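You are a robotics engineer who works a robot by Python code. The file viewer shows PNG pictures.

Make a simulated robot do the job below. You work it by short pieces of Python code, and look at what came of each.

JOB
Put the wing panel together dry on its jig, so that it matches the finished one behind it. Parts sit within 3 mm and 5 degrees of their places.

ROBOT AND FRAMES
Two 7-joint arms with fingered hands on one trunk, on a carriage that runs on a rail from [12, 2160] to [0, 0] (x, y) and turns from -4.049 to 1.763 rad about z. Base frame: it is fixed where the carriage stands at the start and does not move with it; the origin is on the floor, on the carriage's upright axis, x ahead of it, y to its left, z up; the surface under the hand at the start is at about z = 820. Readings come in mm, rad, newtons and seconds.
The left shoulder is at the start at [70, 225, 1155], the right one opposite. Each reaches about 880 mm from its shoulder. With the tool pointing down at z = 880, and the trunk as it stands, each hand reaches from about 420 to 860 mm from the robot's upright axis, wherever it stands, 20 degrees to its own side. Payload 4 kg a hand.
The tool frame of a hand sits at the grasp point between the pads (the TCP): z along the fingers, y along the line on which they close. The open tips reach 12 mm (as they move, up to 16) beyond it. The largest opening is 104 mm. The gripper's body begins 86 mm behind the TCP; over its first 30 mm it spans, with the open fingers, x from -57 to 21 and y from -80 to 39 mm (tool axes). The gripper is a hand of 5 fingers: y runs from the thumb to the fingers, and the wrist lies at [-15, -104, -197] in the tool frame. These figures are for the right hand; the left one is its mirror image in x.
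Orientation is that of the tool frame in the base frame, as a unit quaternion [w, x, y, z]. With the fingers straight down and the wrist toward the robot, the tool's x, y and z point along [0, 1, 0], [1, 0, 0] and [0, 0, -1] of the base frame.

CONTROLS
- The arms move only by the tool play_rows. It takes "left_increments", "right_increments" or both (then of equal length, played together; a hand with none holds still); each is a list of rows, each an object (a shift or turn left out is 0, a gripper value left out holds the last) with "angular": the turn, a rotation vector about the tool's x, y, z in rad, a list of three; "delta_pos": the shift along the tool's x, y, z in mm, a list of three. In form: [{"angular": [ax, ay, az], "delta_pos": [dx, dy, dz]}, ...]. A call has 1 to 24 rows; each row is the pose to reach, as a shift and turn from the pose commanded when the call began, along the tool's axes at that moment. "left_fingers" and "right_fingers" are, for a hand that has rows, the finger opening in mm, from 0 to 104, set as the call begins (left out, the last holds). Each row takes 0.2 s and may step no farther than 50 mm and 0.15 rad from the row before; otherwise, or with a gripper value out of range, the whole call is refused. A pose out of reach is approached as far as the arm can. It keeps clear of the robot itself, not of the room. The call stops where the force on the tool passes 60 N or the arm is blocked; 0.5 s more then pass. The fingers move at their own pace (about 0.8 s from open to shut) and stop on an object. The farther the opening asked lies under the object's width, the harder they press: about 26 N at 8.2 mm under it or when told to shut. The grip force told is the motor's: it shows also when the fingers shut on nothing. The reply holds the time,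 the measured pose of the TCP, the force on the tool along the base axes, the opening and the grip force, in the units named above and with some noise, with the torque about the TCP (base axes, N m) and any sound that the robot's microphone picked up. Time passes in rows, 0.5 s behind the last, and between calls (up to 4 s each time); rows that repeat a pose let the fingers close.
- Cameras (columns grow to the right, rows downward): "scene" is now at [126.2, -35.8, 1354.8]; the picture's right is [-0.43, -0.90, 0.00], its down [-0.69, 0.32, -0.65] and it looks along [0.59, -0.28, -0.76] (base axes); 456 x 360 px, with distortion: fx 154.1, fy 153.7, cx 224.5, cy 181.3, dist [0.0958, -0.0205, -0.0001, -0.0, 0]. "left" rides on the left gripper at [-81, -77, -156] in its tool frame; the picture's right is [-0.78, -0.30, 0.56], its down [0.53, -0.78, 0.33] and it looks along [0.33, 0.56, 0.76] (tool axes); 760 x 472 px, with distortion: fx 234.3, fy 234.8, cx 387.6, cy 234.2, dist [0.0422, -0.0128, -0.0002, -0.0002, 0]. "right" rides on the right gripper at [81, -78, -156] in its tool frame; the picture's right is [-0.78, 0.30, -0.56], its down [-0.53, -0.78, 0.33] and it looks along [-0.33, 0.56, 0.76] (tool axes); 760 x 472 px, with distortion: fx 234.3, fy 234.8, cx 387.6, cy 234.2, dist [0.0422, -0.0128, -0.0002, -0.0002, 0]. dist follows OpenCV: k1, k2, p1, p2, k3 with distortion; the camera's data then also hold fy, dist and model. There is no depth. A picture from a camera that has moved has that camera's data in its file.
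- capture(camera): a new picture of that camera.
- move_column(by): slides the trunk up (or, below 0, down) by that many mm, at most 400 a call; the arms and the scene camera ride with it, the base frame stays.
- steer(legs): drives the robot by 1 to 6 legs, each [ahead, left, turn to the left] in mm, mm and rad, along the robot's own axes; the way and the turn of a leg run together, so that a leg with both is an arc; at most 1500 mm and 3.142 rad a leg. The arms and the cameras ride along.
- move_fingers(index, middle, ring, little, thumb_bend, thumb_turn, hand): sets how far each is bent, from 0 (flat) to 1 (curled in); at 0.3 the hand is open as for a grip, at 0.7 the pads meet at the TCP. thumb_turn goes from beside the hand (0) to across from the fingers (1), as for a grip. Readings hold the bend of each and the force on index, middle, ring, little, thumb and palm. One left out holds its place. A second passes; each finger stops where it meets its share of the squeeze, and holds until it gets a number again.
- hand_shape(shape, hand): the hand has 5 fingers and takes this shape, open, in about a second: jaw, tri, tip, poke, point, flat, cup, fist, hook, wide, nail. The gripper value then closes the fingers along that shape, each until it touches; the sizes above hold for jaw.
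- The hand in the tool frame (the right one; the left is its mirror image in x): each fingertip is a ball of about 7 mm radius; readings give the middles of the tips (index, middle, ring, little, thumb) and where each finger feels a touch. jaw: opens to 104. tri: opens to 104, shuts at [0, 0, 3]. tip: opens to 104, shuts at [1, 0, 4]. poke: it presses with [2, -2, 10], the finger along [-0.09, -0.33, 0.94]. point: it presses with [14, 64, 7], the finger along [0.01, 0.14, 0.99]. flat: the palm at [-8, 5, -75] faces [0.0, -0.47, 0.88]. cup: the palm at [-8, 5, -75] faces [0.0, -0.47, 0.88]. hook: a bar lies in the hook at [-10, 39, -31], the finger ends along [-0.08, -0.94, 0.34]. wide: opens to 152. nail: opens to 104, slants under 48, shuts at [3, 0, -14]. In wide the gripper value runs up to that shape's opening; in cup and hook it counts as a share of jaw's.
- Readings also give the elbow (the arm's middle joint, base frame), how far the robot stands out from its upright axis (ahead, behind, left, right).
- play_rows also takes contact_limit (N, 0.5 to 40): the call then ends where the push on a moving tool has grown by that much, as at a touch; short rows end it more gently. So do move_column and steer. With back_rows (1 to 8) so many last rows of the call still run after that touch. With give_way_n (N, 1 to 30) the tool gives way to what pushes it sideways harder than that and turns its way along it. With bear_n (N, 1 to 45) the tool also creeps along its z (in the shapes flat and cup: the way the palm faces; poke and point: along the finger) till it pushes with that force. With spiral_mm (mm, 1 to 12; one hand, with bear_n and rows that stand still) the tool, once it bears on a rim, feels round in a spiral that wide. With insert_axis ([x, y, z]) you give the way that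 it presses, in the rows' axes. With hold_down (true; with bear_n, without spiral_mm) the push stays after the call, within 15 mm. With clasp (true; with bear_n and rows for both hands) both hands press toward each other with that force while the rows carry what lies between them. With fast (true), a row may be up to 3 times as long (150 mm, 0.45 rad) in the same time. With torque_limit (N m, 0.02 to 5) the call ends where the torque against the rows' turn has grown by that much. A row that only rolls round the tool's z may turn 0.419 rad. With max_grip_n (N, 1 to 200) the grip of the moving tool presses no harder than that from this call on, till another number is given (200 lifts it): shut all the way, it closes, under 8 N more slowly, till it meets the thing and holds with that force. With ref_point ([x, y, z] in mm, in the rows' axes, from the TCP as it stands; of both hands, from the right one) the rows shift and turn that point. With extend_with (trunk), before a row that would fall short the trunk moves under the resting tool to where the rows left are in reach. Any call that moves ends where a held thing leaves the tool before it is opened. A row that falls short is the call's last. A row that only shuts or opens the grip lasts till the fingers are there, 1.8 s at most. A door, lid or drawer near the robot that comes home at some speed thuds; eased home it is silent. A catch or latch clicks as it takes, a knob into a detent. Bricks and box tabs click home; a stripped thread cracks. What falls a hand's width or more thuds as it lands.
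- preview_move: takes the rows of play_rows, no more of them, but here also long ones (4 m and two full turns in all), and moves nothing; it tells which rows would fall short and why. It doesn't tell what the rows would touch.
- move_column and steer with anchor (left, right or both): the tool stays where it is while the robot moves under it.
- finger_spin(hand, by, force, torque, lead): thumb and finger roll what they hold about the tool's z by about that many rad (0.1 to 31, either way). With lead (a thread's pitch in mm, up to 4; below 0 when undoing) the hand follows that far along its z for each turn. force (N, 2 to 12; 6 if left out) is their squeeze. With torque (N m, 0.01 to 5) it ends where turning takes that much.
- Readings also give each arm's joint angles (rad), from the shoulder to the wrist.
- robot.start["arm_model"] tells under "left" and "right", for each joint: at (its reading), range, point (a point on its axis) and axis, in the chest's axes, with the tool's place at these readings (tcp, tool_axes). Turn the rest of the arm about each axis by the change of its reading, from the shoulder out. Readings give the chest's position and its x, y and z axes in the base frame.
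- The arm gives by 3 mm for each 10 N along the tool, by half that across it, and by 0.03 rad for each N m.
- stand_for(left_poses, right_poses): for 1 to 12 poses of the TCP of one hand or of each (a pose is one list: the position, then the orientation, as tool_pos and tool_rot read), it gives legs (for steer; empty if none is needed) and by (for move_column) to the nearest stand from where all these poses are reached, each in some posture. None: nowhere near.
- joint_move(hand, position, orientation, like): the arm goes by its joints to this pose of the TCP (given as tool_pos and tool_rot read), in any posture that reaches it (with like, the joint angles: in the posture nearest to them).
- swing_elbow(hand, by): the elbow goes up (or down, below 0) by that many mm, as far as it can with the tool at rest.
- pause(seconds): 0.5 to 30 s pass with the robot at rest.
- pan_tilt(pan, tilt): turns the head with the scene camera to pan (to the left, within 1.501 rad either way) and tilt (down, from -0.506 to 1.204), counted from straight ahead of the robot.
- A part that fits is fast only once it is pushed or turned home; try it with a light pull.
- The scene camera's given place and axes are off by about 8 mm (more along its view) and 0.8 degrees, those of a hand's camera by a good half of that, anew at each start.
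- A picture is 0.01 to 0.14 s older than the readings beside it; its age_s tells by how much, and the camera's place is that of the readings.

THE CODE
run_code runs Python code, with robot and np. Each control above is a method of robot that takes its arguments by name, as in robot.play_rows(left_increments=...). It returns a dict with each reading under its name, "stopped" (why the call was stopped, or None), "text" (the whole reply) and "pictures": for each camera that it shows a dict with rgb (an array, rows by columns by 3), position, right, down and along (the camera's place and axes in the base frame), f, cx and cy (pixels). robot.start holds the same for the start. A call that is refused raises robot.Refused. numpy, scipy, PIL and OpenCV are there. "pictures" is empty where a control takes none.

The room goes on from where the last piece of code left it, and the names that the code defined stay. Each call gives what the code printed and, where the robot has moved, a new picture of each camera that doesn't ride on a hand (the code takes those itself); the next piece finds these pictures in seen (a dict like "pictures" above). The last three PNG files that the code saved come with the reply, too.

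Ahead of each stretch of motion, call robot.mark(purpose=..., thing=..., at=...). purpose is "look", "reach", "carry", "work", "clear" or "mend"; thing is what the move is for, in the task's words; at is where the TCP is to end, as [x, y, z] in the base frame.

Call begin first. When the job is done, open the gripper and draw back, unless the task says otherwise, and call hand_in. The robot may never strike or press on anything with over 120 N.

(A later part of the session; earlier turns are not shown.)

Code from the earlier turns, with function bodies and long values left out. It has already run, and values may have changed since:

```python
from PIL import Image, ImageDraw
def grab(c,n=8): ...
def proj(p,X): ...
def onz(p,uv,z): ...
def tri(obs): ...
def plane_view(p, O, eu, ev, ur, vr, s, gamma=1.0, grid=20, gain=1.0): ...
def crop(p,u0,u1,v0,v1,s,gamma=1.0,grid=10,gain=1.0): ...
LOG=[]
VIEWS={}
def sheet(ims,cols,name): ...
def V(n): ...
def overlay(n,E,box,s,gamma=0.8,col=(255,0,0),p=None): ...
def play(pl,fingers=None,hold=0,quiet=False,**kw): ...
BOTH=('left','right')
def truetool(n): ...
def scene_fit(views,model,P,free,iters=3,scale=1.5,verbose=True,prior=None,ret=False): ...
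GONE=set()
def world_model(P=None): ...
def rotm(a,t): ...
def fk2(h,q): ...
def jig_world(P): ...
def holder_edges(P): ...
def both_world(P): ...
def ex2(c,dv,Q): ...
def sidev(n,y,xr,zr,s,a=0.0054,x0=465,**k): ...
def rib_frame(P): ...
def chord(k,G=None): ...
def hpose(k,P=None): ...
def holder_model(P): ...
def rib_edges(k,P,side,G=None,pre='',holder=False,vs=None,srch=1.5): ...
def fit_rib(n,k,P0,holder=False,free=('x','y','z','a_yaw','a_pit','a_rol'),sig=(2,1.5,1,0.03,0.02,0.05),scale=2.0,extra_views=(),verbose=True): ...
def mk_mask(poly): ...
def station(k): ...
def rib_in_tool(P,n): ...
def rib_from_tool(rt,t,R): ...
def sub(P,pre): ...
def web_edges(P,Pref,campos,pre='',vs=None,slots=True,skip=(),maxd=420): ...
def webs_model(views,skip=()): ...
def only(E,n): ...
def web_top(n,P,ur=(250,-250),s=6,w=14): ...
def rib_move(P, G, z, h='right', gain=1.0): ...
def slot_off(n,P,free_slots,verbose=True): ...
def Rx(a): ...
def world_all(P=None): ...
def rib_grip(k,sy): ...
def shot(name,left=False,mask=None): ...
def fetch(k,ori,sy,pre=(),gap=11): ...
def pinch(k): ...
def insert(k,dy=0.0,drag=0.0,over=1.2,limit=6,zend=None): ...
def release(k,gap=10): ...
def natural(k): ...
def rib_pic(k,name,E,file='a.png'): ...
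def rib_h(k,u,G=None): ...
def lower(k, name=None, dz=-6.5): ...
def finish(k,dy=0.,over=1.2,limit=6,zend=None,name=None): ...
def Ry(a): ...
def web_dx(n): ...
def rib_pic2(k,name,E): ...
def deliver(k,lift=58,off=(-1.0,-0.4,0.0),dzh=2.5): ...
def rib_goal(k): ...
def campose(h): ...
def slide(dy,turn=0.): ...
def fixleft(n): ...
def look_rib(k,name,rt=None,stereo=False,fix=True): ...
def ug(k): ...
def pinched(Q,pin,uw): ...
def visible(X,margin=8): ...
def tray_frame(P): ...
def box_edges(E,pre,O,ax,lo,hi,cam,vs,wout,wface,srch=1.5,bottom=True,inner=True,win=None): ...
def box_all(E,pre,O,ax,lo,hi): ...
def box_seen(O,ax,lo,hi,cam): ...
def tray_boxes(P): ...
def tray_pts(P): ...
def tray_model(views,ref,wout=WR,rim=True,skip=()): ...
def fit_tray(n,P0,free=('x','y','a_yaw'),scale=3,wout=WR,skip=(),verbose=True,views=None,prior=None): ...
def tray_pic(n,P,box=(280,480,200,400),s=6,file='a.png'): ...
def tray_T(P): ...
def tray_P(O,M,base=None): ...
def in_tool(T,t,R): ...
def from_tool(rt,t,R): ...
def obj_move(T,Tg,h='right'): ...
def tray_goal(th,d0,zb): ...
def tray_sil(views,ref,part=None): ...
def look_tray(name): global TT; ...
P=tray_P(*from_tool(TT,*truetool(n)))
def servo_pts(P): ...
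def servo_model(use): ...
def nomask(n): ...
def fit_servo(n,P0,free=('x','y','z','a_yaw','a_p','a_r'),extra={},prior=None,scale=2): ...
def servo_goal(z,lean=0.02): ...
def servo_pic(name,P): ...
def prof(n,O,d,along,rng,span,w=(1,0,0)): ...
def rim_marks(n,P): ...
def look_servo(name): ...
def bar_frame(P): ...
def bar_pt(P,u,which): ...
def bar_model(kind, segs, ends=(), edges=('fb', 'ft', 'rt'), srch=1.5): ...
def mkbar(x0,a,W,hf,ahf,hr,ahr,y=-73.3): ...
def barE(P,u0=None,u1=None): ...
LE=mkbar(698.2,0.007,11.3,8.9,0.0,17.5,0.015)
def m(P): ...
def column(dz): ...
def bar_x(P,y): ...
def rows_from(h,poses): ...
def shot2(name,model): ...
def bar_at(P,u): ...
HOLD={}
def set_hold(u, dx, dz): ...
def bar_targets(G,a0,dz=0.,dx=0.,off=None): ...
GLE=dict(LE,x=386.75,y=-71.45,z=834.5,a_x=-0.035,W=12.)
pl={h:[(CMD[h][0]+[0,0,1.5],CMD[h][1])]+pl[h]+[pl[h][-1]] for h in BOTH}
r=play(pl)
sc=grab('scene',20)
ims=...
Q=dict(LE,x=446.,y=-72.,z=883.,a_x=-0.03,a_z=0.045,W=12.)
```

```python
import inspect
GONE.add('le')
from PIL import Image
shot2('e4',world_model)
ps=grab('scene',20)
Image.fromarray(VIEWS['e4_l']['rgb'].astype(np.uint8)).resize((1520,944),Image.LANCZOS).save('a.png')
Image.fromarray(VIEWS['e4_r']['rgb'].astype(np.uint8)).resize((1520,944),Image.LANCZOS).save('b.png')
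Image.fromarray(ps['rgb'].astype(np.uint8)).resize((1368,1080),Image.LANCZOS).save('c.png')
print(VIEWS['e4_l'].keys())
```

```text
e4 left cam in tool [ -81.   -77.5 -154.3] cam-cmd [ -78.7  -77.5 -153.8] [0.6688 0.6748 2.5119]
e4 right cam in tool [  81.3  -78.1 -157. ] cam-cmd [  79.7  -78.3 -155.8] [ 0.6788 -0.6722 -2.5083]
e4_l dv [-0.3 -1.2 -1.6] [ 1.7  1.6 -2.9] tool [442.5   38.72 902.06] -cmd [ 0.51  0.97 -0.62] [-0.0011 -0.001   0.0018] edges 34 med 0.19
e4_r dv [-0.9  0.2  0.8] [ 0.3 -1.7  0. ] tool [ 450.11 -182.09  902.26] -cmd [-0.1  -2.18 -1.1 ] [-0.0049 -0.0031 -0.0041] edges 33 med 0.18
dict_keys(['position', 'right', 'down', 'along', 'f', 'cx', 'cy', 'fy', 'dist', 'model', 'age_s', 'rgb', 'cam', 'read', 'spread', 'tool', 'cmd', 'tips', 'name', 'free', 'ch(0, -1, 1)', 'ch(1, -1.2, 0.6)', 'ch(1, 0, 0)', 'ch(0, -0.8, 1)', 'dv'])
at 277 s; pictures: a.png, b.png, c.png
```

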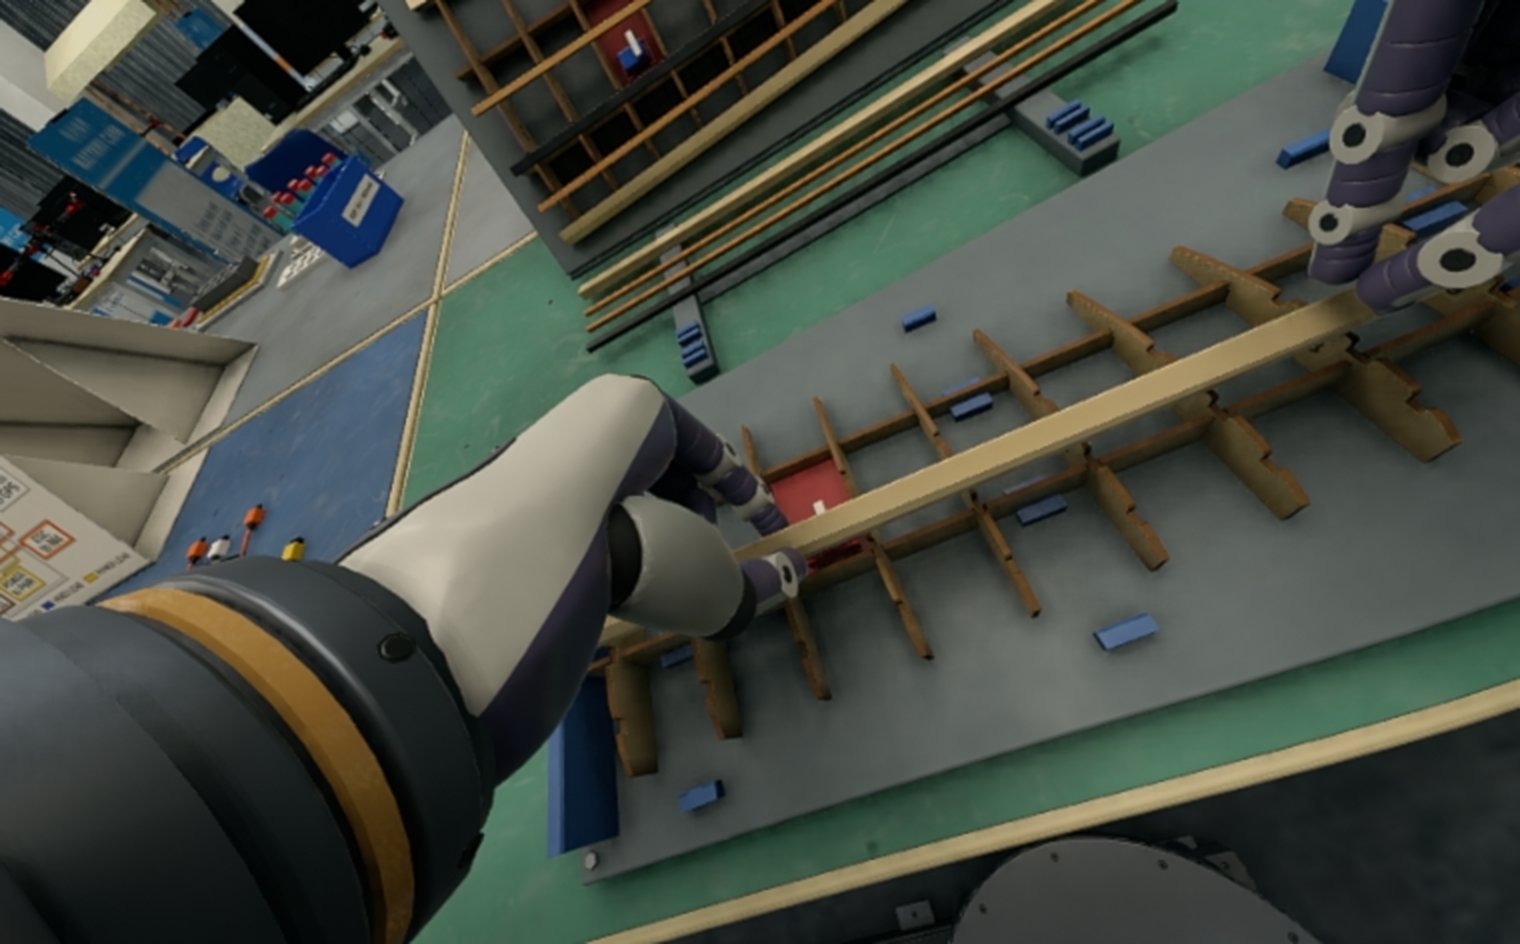

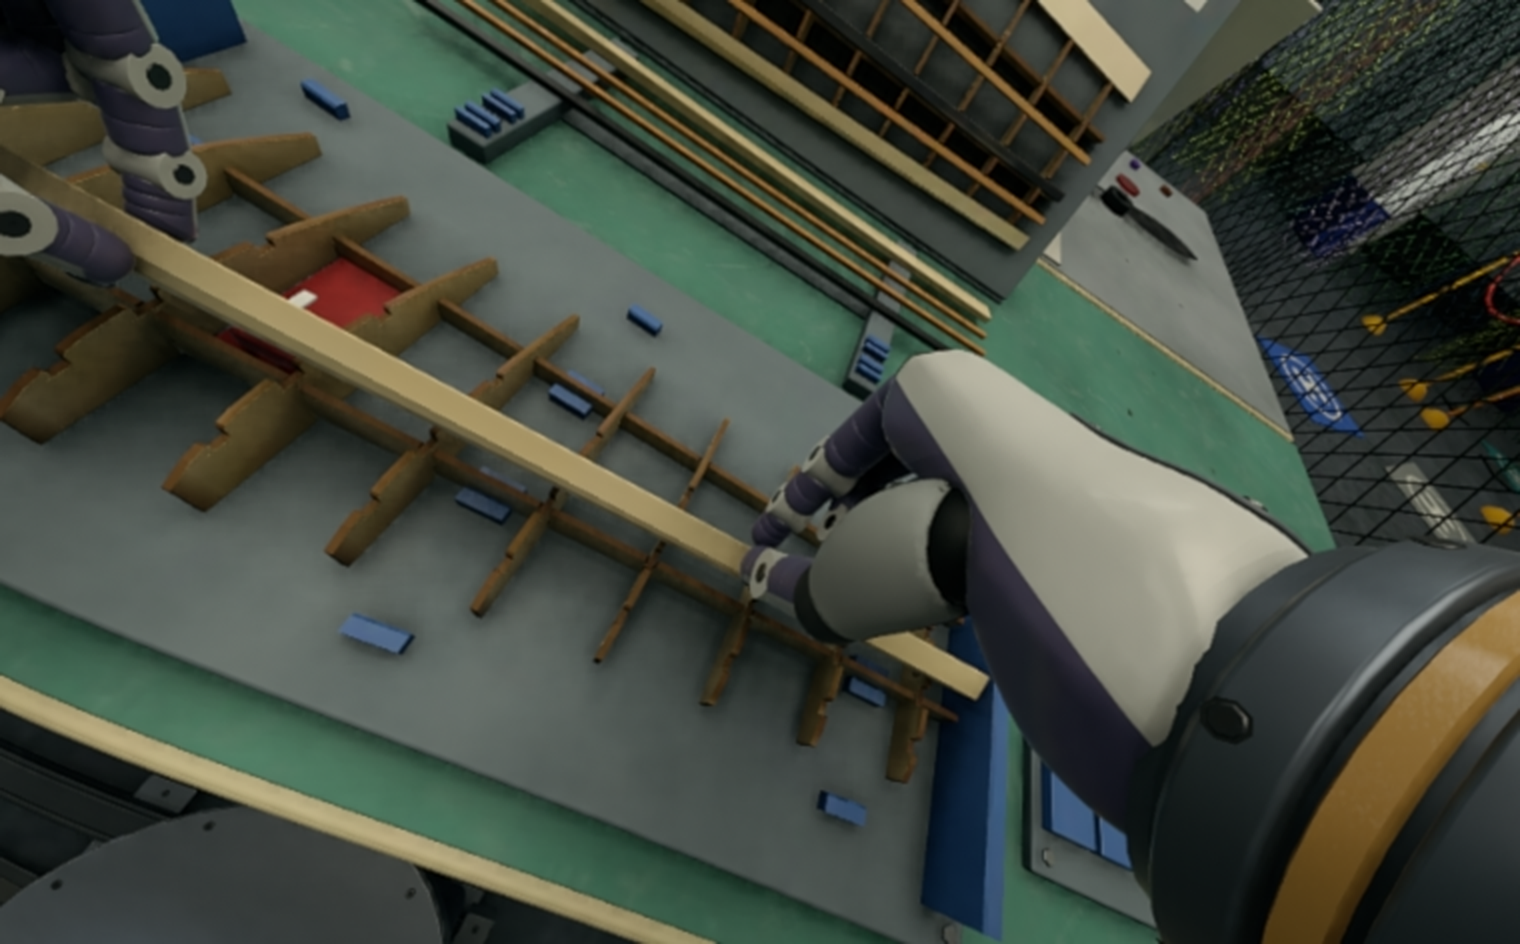

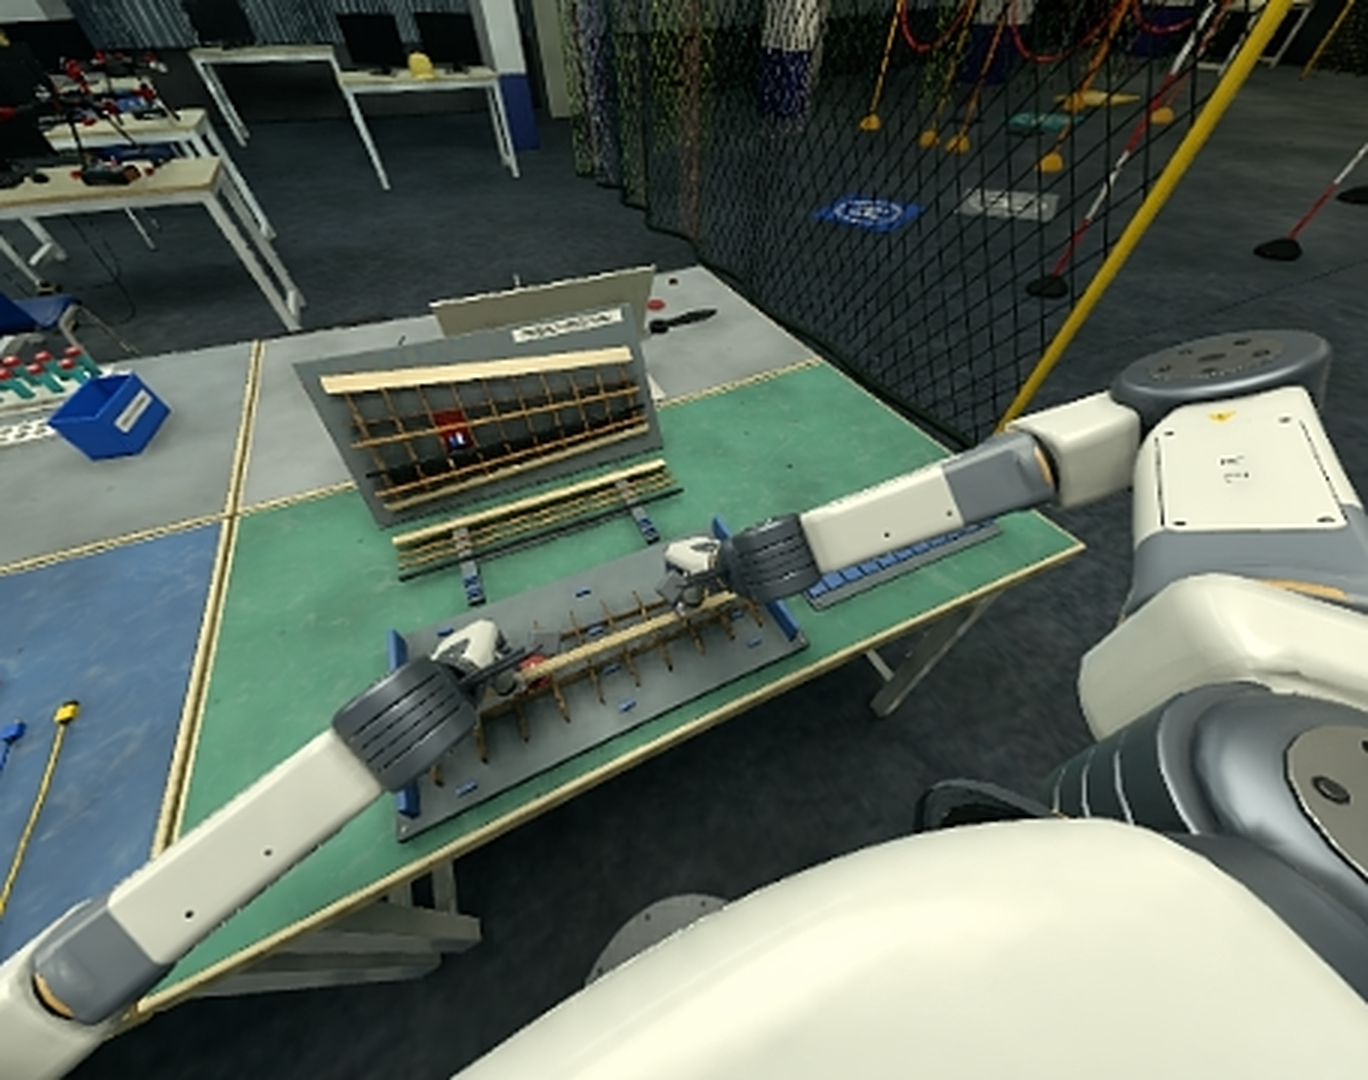

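```python
G0=dict(GLE); G0.update(x=446,y=-72,z=878,a_x=-0.03,a_z=0.09)
print(bar_frame(G0))
print(bar_pt(G0,110,'fb'),bar_pt(G0,-245,'fb'),bar_at(G0,110))
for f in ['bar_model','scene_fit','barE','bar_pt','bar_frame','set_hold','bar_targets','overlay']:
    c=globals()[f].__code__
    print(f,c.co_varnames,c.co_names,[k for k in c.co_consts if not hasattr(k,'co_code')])
try:
    ims=[overlay('e4_l',barE(G0),(280,760,100,340),3),overlay('e4_r',barE(G0),(0,520,60,380),3)]
    ims[0].save('a.png'); ims[1].save('b.png')
except Exception as e: print(e)
```

```text
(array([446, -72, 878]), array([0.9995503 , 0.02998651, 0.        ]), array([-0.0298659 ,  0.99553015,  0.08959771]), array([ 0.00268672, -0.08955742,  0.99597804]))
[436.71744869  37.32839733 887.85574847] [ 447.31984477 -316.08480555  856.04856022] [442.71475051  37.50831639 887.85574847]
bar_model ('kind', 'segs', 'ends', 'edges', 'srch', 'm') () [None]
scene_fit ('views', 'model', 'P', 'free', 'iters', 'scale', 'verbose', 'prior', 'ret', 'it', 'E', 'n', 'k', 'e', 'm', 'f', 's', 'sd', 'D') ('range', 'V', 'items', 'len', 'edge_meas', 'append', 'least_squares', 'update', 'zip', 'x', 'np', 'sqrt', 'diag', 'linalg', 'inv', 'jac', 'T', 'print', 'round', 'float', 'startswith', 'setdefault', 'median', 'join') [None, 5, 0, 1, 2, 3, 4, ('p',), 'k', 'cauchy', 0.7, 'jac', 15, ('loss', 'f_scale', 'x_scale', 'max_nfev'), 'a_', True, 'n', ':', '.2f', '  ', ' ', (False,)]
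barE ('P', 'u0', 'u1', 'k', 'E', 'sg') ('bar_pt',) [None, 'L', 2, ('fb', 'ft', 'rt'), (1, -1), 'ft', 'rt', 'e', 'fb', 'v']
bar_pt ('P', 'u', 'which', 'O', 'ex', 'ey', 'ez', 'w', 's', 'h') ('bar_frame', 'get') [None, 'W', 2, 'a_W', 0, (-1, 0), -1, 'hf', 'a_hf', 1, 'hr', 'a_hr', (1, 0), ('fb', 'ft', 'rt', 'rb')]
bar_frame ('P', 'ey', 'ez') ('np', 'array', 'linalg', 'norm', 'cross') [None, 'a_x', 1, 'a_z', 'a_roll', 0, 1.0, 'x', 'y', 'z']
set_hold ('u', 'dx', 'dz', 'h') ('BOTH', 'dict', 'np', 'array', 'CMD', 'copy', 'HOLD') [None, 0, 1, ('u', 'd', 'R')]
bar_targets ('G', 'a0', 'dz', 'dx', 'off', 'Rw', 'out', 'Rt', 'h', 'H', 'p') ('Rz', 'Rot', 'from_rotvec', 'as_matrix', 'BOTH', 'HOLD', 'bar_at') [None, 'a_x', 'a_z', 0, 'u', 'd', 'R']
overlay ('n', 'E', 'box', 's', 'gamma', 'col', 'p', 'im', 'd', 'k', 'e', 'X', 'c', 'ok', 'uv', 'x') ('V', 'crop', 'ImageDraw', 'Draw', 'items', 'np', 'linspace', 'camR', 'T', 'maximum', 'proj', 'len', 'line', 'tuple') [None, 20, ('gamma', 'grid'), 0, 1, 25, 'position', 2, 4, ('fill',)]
at 277 s; pictures: a.png, b.png
```

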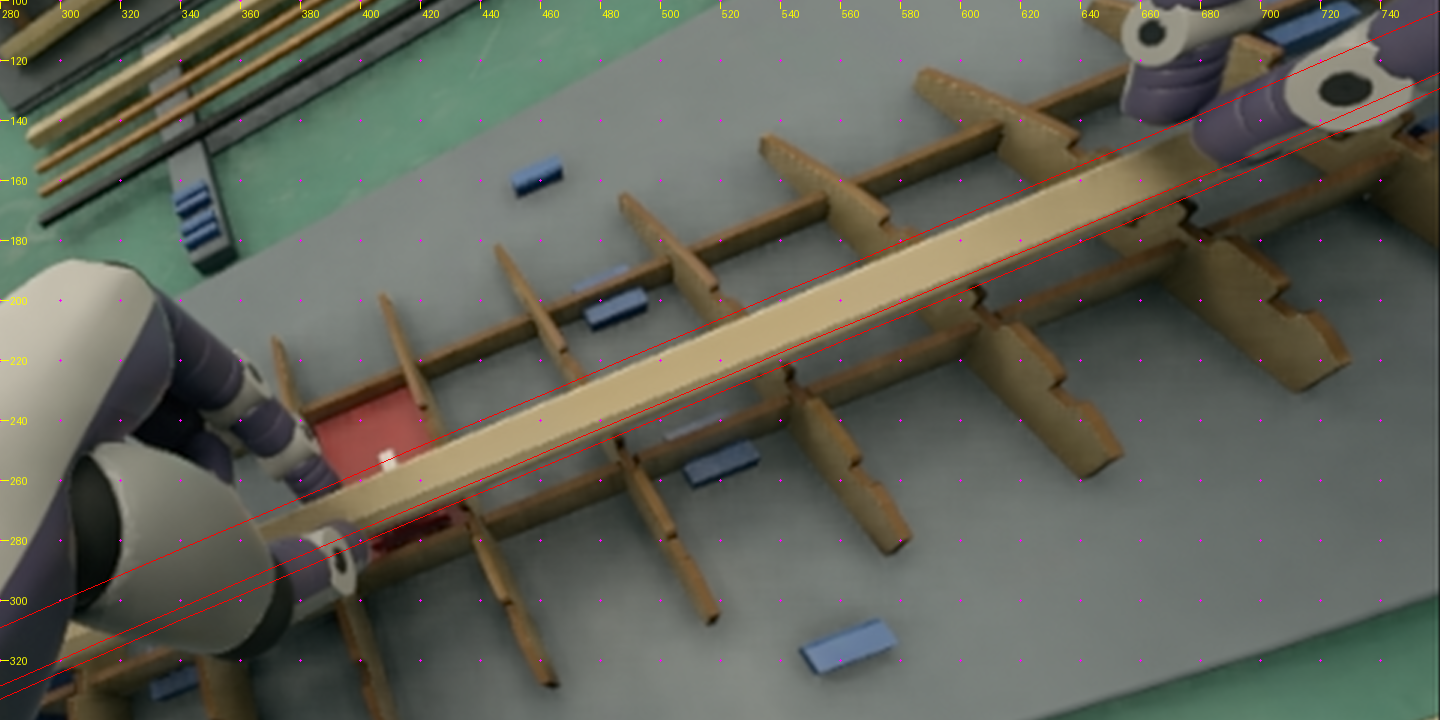

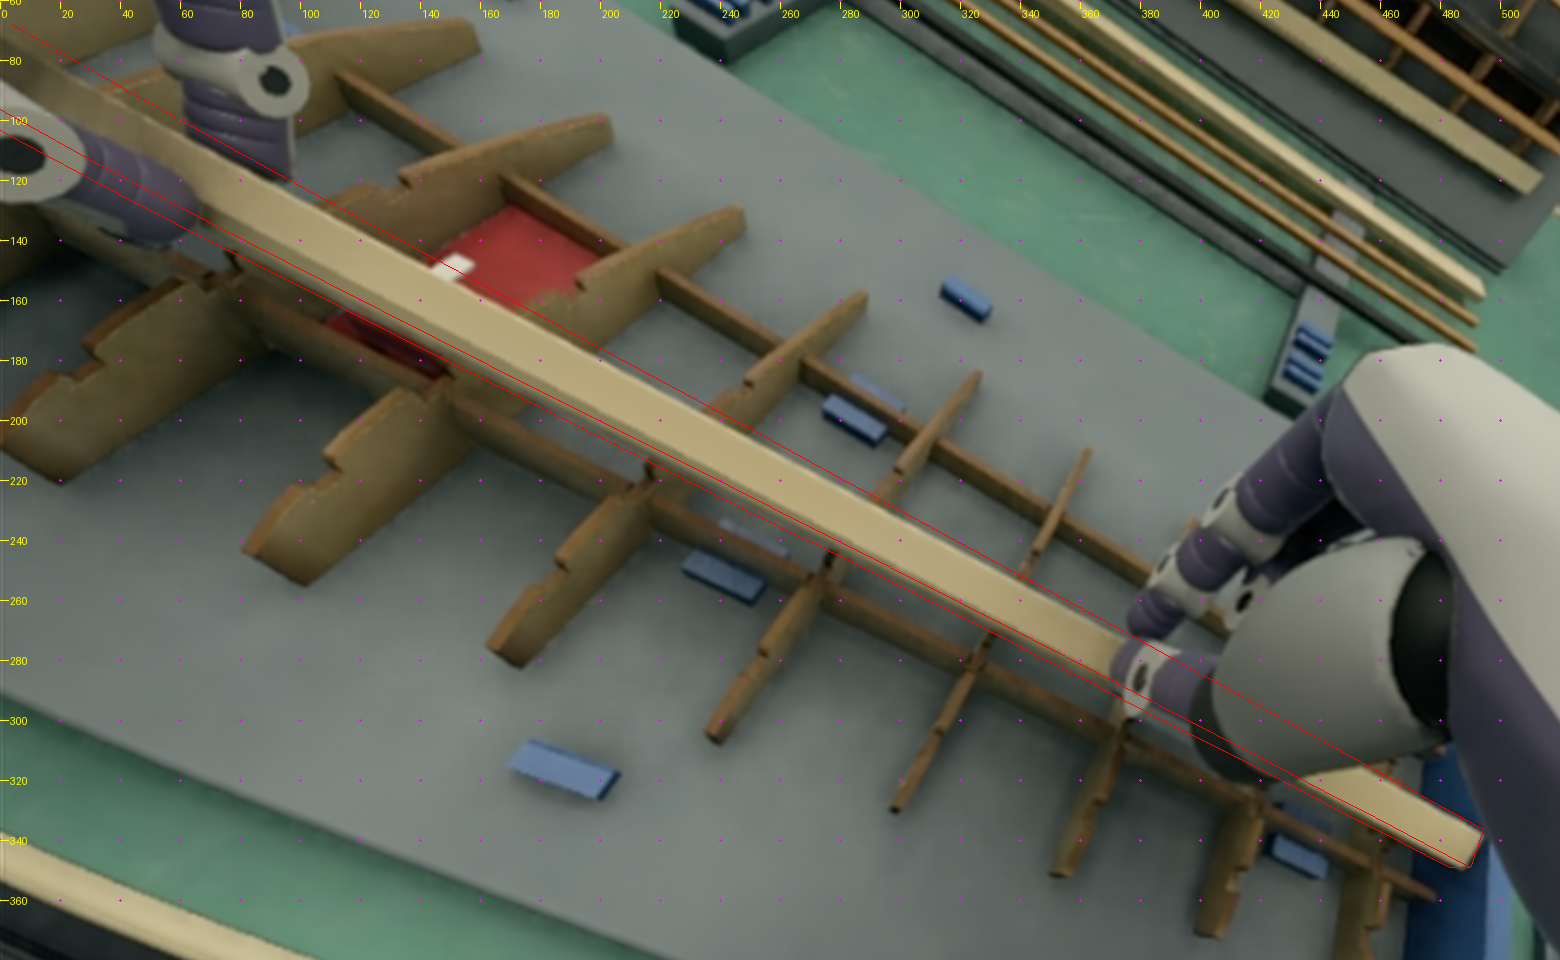

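```python
segs={'e4_l':[(-150,-30),(-30,90)],'e4_r':[(-85,0),(0,85),(-245,-215)]}
mdl=bar_model('le',segs,ends=(),edges=('fb','rt'),srch=2.5)
G1=dict(G0)
out=scene_fit(['e4_l','e4_r'],mdl,G1,['x','z','a_x','a_z'])
print(out, G1)
```

```text
{'x': (468.3, 0.74), 'z': (827.15, 1.79), 'a_x': (-0.0139, 0.008), 'a_z': (0.0486, 0.0199)}
None {'x': np.float64(468.29735161682487), 'y': -72, 'z': np.float64(827.1506837168345), 'a_x': np.float64(-0.013852970737425505), 'a_z': np.float64(0.04859449819666454), 'a_roll': 0.0, 'W': 12.0, 'a_W': 0.0, 'hf': 9.0, 'a_hf': 0.0, 'hr': 16.9, 'a_hr': 0.014, 'L': 497.5}
at 277 s; pictures: none, as the robot has not moved
```

```python
a=crop(V('e4_r'),420,510,300,380,10,gamma=0.8)
b=crop(V('e4_r'),0,130,60,170,8,gamma=0.7)
c=crop(V('e4_l'),290,440,230,330,8,gamma=0.7)
a.save('a.png'); b.save('b.png'); c.save('c.png')
print(V('e4_l')['position'],V('e4_r')['position'])
```

```text
[ 362.26429691  -13.88582953 1077.23881131] [ 370.01075898 -138.45699877 1064.36429882]
at 277 s; pictures: a.png, b.png, c.png
```

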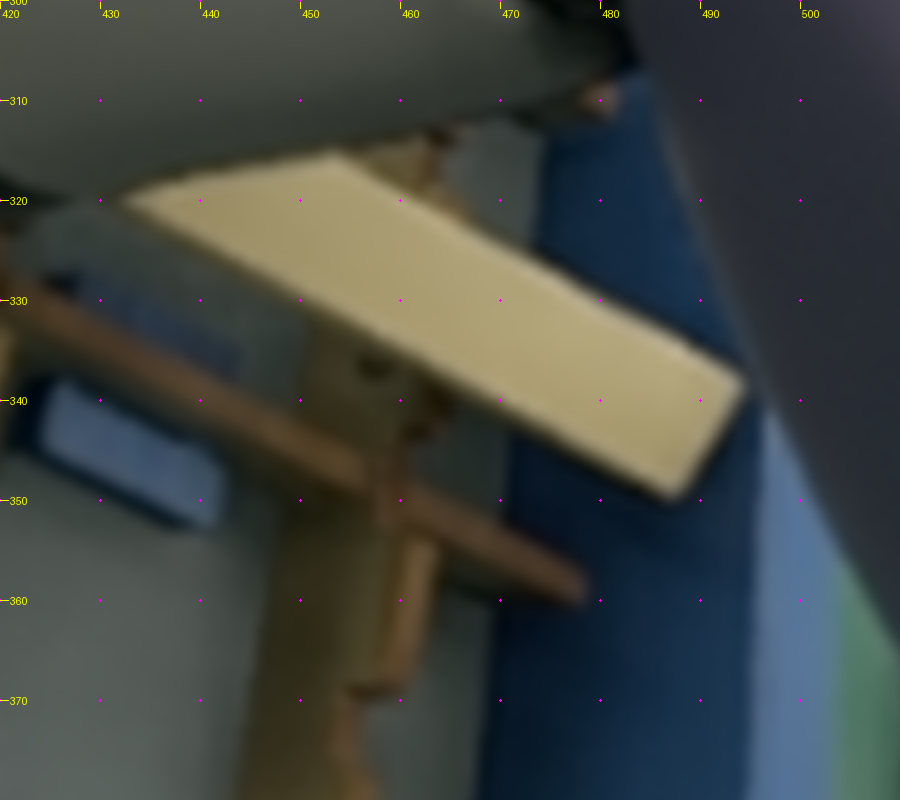

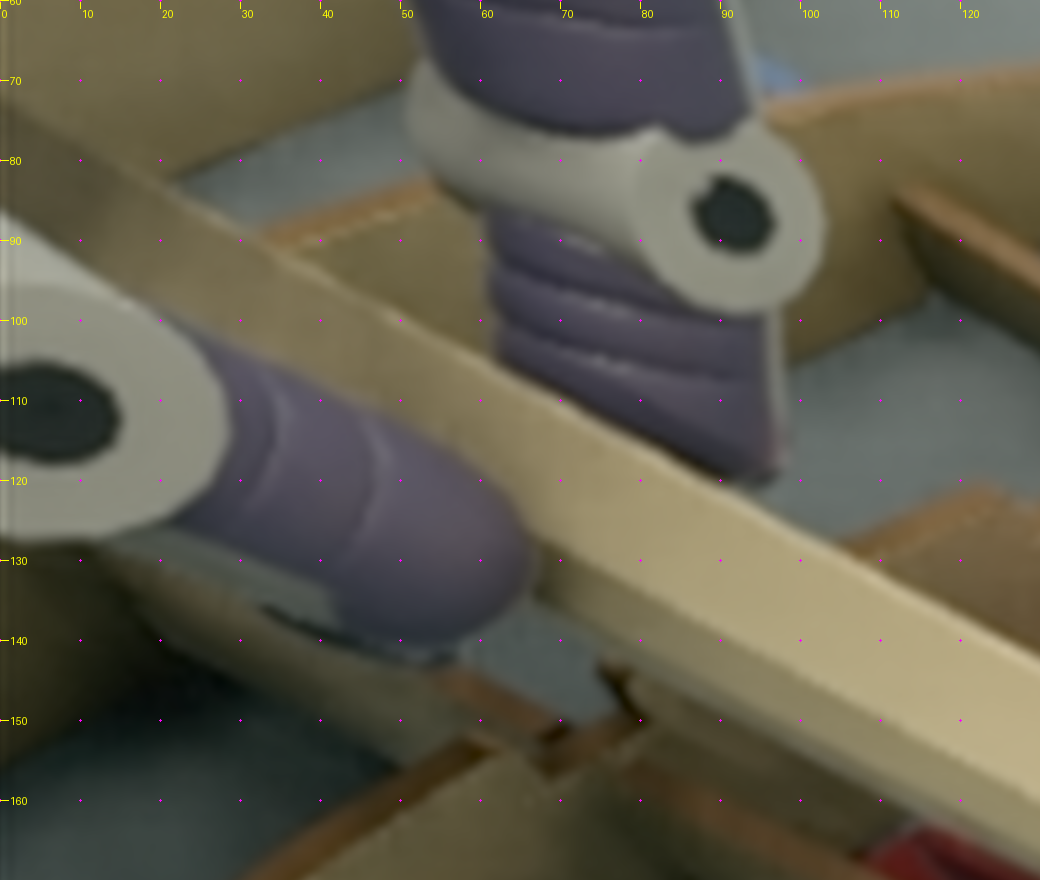

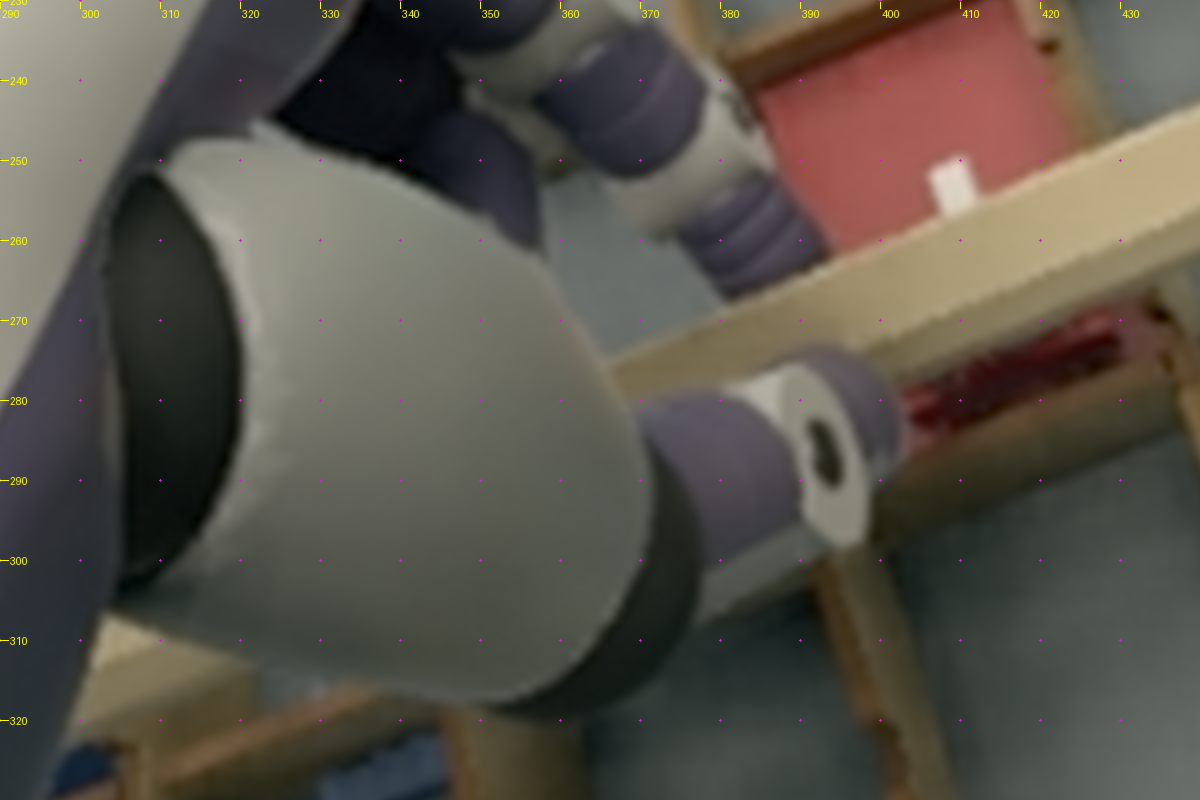

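```python
print(type(LOG),len(LOG))
for r in LOG[-9:]:
    if isinstance(r,dict):
        print(r.get('clock'),r.get('stopped'))
        for h in BOTH:
            print('   ',h,r.get(h+'_tool_pos'),r.get(h+'_finger_gap'),r.get(h+'_grip_force'),r.get(h+'_finger forces'),[r.get(h+'_fingertips')[i] for i in (0,4)],[r.get(h+'_touch')[i] for i in (0,4)] if r.get(h+'_touch') else None, r.get(h+'_ft_force'))
    else: print(r)
for n,v in VIEWS.items():
    if v['position'][1]<-330 or v['position'][1]>180: print(n,np.round(v['position']),end='; ')
```

```text
<class 'list'> 126
259.7 stopped in row 5 (right hand): the force on the tool changed by as much as was asked; the commanded pose now lies on the row's line, as far along as the tool got
    left [470.1, 340.3, 960.3] 10.0 0.0 [0.0, 0.1, 0.0, 0.0, 0.0, 0.0] [[-0.8, 12.0, 3.7], [0.1, -11.4, 3.6]] None [0.4, -0.1, -0.2]
    right [461.1, 38.6, 869.6] 0.1 5.8 [0.1, 0.0, 0.0, 0.0, 0.0, 0.0] [[0.9, 5.1, 4.1], [0.5, -5.4, 2.2]] None [-0.5, -0.5, 1.1]
261.2 None
    left [470.1, 340.5, 960.3] 10.0 0.1 [0.0, 0.1, 0.1, 0.0, 0.1, 0.1] [[-0.8, 12.0, 3.7], [0.1, -11.4, 3.6]] None [0.4, 1.0, -0.5]
    right [461.0, 39.0, 870.1] 0.1 7.0 [0.0, 0.0, 0.0, 0.1, 0.0, 0.0] [[2.1, 5.1, 3.8], [-0.8, -4.8, 2.0]] None [-0.8, 0.7, 1.3]
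261.8 None
    left [470.1, 340.4, 960.4] 10.0 0.1 [0.1, 0.0, 0.0, 0.0, 0.1, 0.0] [[-0.8, 12.0, 3.7], [0.1, -11.4, 3.6]] None [-0.1, 0.2, 0.0]
    right [462.2, 37.0, 869.4] 0.1 7.0 [0.0, 0.0, 0.1, 0.0, 0.0, 0.0] [[2.1, 5.1, 3.8], [-0.8, -4.8, 2.0]] None [-0.2, 0.8, 2.8]
263.4 None
    left [469.4, 340.4, 1038.5] 10.0 0.0 [0.0, 0.0, 0.0, 0.0, 0.0, 0.0] [[-0.8, 12.0, 3.7], [0.1, -11.4, 3.6]] None [-0.6, -1.0, 1.2]
    right [462.2, 36.5, 948.0] 0.1 6.6 [0.0, 0.0, 0.0, 0.0, 0.0, 0.1] [[2.1, 5.1, 3.8], [-0.8, -4.8, 2.0]] None [0.1, -0.1, 0.5]
268.7 None
    left [698.2, 37.1, 895.0] 16.3 0.0 [0.1, 0.0, 0.0, 0.0, 0.0, 0.0] [[-0.2, 15.7, 4.0], [-0.3, -16.2, 2.8]] None [-0.5, -0.5, 0.2]
    right [697.9, -181.3, 891.4] 15.6 0.0 [0.0, 0.0, 0.0, 0.0, 0.0, 0.0] [[0.0, 14.9, 4.4], [-0.4, -16.2, 2.9]] None [0.5, -0.2, 0.6]
270.0 None
    left [699.2, 36.8, 867.8] 16.3 0.0 [0.0, 0.1, 0.0, 0.0, 0.1, 0.0] [[-0.2, 15.7, 4.0], [-0.3, -16.2, 2.8]] None [-0.1, -0.8, 0.5]
    right [697.5, -182.6, 865.6] 15.6 0.0 [0.0, 0.1, 0.0, 0.0, 0.0, 0.1] [[0.0, 14.9, 4.4], [-0.4, -16.2, 2.9]] None [0.2, 0.0, 0.2]
271.5 None
    left [698.7, 36.6, 846.9] 16.4 0.1 [0.2, 0.0, 0.1, 0.0, 0.0, 0.1] [[-0.2, 15.7, 4.0], [-0.3, -16.2, 2.8]] None [-0.2, -0.8, -0.2]
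    right [697.2, -181.4, 848.2] 15.6 0.1 [0.1, 0.1, 0.0, 0.0, 0.0, 0.1] [[0.0, 14.9, 4.4], [-0.4, -16.2, 2.9]] None [-0.2, 0.0, 0.3]
273.1 None
    left [698.4, 36.5, 846.8] 9.9 7.6 [6.7, 0.1, 0.0, 0.0, 6.9, 0.1] [[-0.9, 11.5, 3.4], [-0.2, -10.7, 2.5]] [[-0.7, 6.0, 3.9], [-0.4, -6.3, 4.4]] [0.3, 0.8, 1.1]
    right [697.0, -181.5, 848.6] 9.8 7.4 [6.6, 0.1, 0.0, 0.1, 6.0, 0.0] [[0.9, 9.1, 4.3], [0.0, -12.0, 1.9]] [[1.4, 4.3, 4.4], [0.0, -7.1, 4.2]] [0.4, 0.2, 1.0]
276.6 stopped in row 16 (right hand): the held thing left the tool; the commanded pose is now the measured one
    left [442.0, 39.4, 901.5] 10.9 8.1 [5.9, 0.0, 0.1, 0.1, 5.7, 0.1] [[-0.9, 11.5, 3.4], [-0.8, -8.6, 2.3]] [[-0.7, 5.8, 3.9], [-0.6, -4.3, 3.9]] [0.4, -0.3, 0.1]
    right [450.2, -182.2, 902.2] 0.1 0.1 [0.1, 0.0, 0.1, 0.1, 0.1, 0.0] [[0.8, 4.9, 4.1], [-0.2, -9.2, 2.1]] None [0.1, -0.4, 0.3]
s_r [ 358. -365. 1322.]; r0_l [ 356.  341. 1116.]; r0_r [ 383. -570. 1080.]; k1a_r [ 383. -573. 1014.]; k1b_l [ 356.  341. 1116.]; k1c_l [ 356.  341. 1116.]; k1d_l [ 356.  341. 1116.]; k1e_l [ 356.  341. 1116.]; k3a_r [ 382. -661. 1003.]; k3b_l [ 356.  341. 1116.]; k3c_l [ 356.  341. 1116.]; k4a_r [ 381. -518. 1003.]; k4b_l [ 356.  341. 1116.]; k4c_l [ 356.  341. 1116.]; k7a_r [ 379. -622.  999.]; k7b_l [ 356.  341. 1116.]; k7c_l [ 356.  341. 1116.]; k9a_r [ 377. -551.  998.]; k9b_l [ 356.  341. 1116.]; k9b_r [ 378. -336. 1023.]; k9m_l [ 356.  341. 1116.]; k9m_r [ 376. -335. 1012.]; k9c_l [ 356.  341. 1116.]; k9c_r [ 374. -334. 1004.]; k5h_r [ 540. -644. 1074.]; k5a_r [ 539. -644. 1002.]; k5b_l [ 356.  341. 1116.]; k5m_l [ 356.  341. 1116.]; k5c_l [ 356.  341. 1116.]; k8a_r [ 537. -611.  998.]; k8b_l [ 356.  341. 1116.]; k8m_l [ 356.  341. 1116.]; k8c_l [ 356.  341. 1116.]; k2a_r [ 545. -577. 1005.]; L2_l [ 358.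  423. 1115.]; k2b_l [ 358.  423. 1115.]; k2b_r [ 550.  191. 1038.]; k2m_l [ 358.  423. 1115.]; k2m_r [ 546.  193. 1031.]; k2c_l [ 358.  423. 1115.]; k2c_r [ 545.  194. 1012.]; k6a_r [ 540. -543. 1000.]; k6b_l [ 358.  423. 1115.]; k10h_r [ 539. -508. 1012.]; k10a_r [ 537. -510.  999.]; t0_r [ 716. -574. 1017.]; t1_r [ 716. -572.  996.]; L3_l [ 356.  340. 1115.]; t2_l [ 356.  340. 1115.]; t3_l [ 356.  340. 1115.]; t4_l [ 356.  340. 1115.]; t5_l [ 356.  340. 1115.]; s0_r [ 767. -396. 1032.]; s1_r [ 768. -392. 1008.]; s2_l [ 356.  340. 1115.]; s3_l [ 356.  340. 1115.]; s4_l [ 356.  340. 1115.]; s5_l [ 356.  340. 1115.]; s6_l [ 356.  340. 1115.]; s7_l [ 356.  340. 1115.]; s8_l [ 356.  340. 1115.]; s9_l [ 356.  340. 1115.]; s10_l [ 356.  340. 1115.];
at 277 s; pictures: none, as the robot has not moved
```

```python
ims=[]
for n in ['t1_r','t0_r','s0_r','s1_r','k5a_r','k10a_r']:
    p=V(n)
    uv=proj(p,np.array([[696,-322,842.]]))[0]
    print(n,uv)
    if 0<uv[0]<760 and 0<uv[1]<472:
        im=plane_view(p,np.array([696.,-322.05,835.33]),np.array([1.,0,0]),np.array([0,0,-1.]),(-25,25),(-35,10),12,gamma=0.8,grid=5)
        ims.append(im)
sheet(ims,3,'a.png')
ims=[]
for n in ['L3_l','L2_l','k2b_r','k2c_r']:
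    p=V(n)
    uv=proj(p,np.array([[700,175.4,842.]]))[0]
    print(n,uv)
    if 0<uv[0]<760 and 0<uv[1]<472:
        im=plane_view(p,np.array([699.8,175.45,835.33]),np.array([1.,0,0]),np.array([0,0,-1.]),(-25,25),(-35,10),12,gamma=0.8,grid=5)
        ims.append(im)
sheet(ims,2,'b.png')
```

```text
t1_r [-2.36531922e+09 -8.51697604e+09]
t0_r [-1183.0524236   4418.85962033]
s0_r [296.80480363 561.90603903]
s1_r [313.65363102 587.46726342]
k5a_r [-8.33754306e+09 -4.64901569e+09]
k10a_r [-7.39892668e+09 -2.19286826e+09]
Traceback (most recent call last):
  File "code168", line 9, in <module>
    sheet(ims,3,'a.png')
    ~~~~~^^^^^^^^^^^^^^^
  File "code13", line 3, in sheet
    w=max(i.width for i in ims);h=max(i.height for i in ims); rows=(len(ims)+cols-1)//cols
ValueError: max() iterable argument is empty
at 277 s; pictures: none, as the robot has not moved
```

```python
def inview(p,X,m=6):
    X=np.array(X,float); d=X-p['position']
    zc=d@p['along']
    if zc<=0 or np.hypot(d@p['right'],d@p['down'])/zc>1.9: return None
    uv=proj(p,X[None])[0]
    H,W_=p['rgb'].shape[:2]
    return uv if m<uv[0]<W_-m and m<uv[1]<H-m else None
for nm,X,sg in [('tip',[696,-322,842.],-1),('root',[699.8,175.4,842.],1)]:
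    L=[]
    for n,v in VIEWS.items():
        if n[0]=='e': continue
        d=v['position']-np.array(X)
        if d[1]*sg<=0: continue
        uv=inview(v,X)
        if uv is None: continue
        L.append((np.linalg.norm(d),n,np.round(uv),round(abs(d[1])/np.linalg.norm(d),2)))
    L.sort(key=lambda t:t[0]); print(nm,L[:10])
```

```text
tip [(np.float64(360.5484988181202), 'k9c_r', array([552., 460.]), np.float64(0.03)), (np.float64(362.62822559751197), 'k9m_r', array([544., 458.]), np.float64(0.04)), (np.float64(366.45541338613066), 'k9b_r', array([532., 459.]), np.float64(0.04)), (np.float64(404.4090132526722), 'k4a_r', array([526., 292.]), np.float64(0.48)), (np.float64(422.55277776864756), 'k9a_r', array([529., 271.]), np.float64(0.54)), (np.float64(436.48250824059375), 'k1a_r', array([528., 253.]), np.float64(0.58)), (np.float64(463.66652887608785), 'k7a_r', array([523., 238.]), np.float64(0.65)), (np.float64(464.9050333132566), 'r0_r', array([491., 265.]), np.float64(0.53)), (np.float64(488.9847134624967), 'k3a_r', array([518., 226.]), np.float64(0.69)), (np.float64(588.8382205665662), 's_r', array([300., 178.]), np.float64(0.07))]
root [(np.float64(469.16856245916534), 'L3_l', array([360., 173.]), np.float64(0.35)), (np.float64(469.16856245916534), 't2_l', array([360., 173.]), np.float64(0.35)), (np.float64(469.16856245916534), 't3_l', array([360., 173.]), np.float64(0.35)), (np.float64(469.16856245916534), 't4_l', array([360., 173.]), np.float64(0.35)), (np.float64(469.16856245916534), 't5_l', array([360., 173.]), np.float64(0.35)), (np.float64(469.16856245916534), 's2_l', array([360., 173.]), np.float64(0.35)), (np.float64(469.16856245916534), 's3_l', array([360., 173.]), np.float64(0.35)), (np.float64(469.16856245916534), 's4_l', array([360., 173.]), np.float64(0.35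)), (np.float64(469.16856245916534), 's5_l', array([360., 173.]), np.float64(0.35)), (np.float64(469.16856245916534), 's6_l', array([360., 173.]), np.float64(0.35))]
at 277 s; pictures: none, as the robot has not moved
```

```python
ims=[]
for n in ['e0_r','e1_r','e2_r','e0_l','e1_l','e2_l']:
    p=V(n)
    for X in ([696,-322.05,835.33],[699.8,175.45,835.33]):
        uv=inview(p,X)
        if uv is not None:
            print(n,X,uv,np.round(p['position']))
            ims.append(plane_view(p,np.array(X),np.array([1.,0,0]),np.array([0,0,-1.]),(-22,22),(-32,10),11,gamma=0.8,grid=5))
sheet(ims,3,'a.png')
```

```text
e0_r [696, -322.05, 835.33] [479.63189028 345.824713  ] [ 620. -135. 1054.]
e1_r [696, -322.05, 835.33] [499.05927789 341.72773771] [ 617. -135. 1028.]
e2_r [696, -322.05, 835.33] [515.25840598 340.92219812] [ 617. -135. 1009.]
e0_l [699.8, 175.45, 835.33] [302.05907514 338.74470976] [ 616.  -14. 1072.]
e1_l [699.8, 175.45, 835.33] [284.07298483 338.26174863] [ 615.  -12. 1044.]
e2_l [699.8, 175.45, 835.33] [268.71840108 335.60356565] [ 615.  -12. 1024.]
at 277 s; pictures: a.png
```

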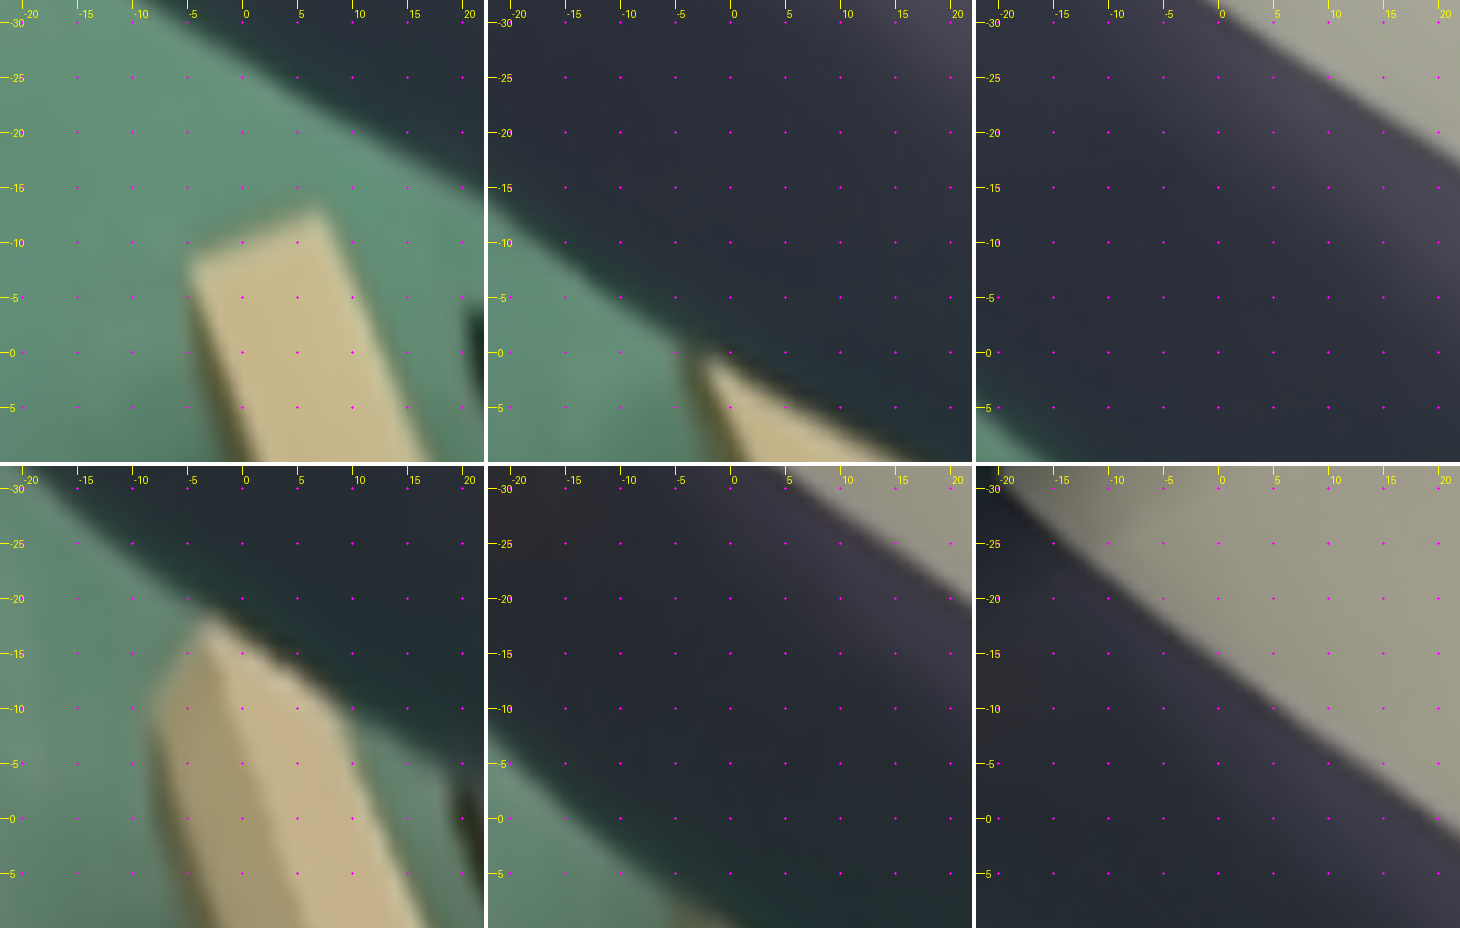

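```python
p=V('e4_r')
def ray(p,uv):
    a=onz(p,uv,800.); a=np.array(a).reshape(-1)[:3]; d=a-p['position']; return d/np.linalg.norm(d)
def ony(p,uv,y):
    d=ray(p,uv); return p['position']+d*(y-p['position'][1])/d[1]
for uv,y in [((487.3,350.3),-318.5),((494.3,338.3),-318.9)]:
    print(ony(p,uv,y))
for k in range(1,11):
    y=153.7-50*(k-1); x=442.3-0.03*(y-38)
    xw=439.4+0.0052*(y+71.7)
    print(k,round(y,1),round(x,1),[round(834.5+rib_h(k,x+d-xw),1) for d in (-6,0,6)])
print('horn',tri([(V('e4_l'),(408.5,250.3)),(V('e4_r'),(155,146.3))]))
for r in LOG:
    for h in BOTH:
        t=r.get(h+'_touch')
        if t and t[4] is not None and t[0] is not None and r['clock']%1<0.25:
            f=r[h+'_fingertips']
            print(r['clock'],h,r.get(h+'_shape'),r[h+'_finger_gap'],np.round(np.array(t[0])-f[0],1),np.round(np.array(t[4])-f[4],1),t[0],t[4])
```

```text
Traceback (most recent call last):
  File "code171", line 3, in ray
    a=onz(p,uv,800.); a=np.array(a).reshape(-1)[:3]; d=a-p['position']; return d/np.linalg.norm(d)
  File "code2", line 42, in onz
    v=ray(p,uv); t=(z-p['position'][2])/v[...,2]
  File "code171", line 3, in ray
    a=onz(p,uv,800.); a=np.array(a).reshape(-1)[:3]; d=a-p['position']; return d/np.linalg.norm(d)
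  File "code2", line 42, in onz
    v=ray(p,uv); t=(z-p['position'][2])/v[...,2]
RecursionError: maximum recursion depth exceeded
at 277 s; pictures: none, as the robot has not moved
```

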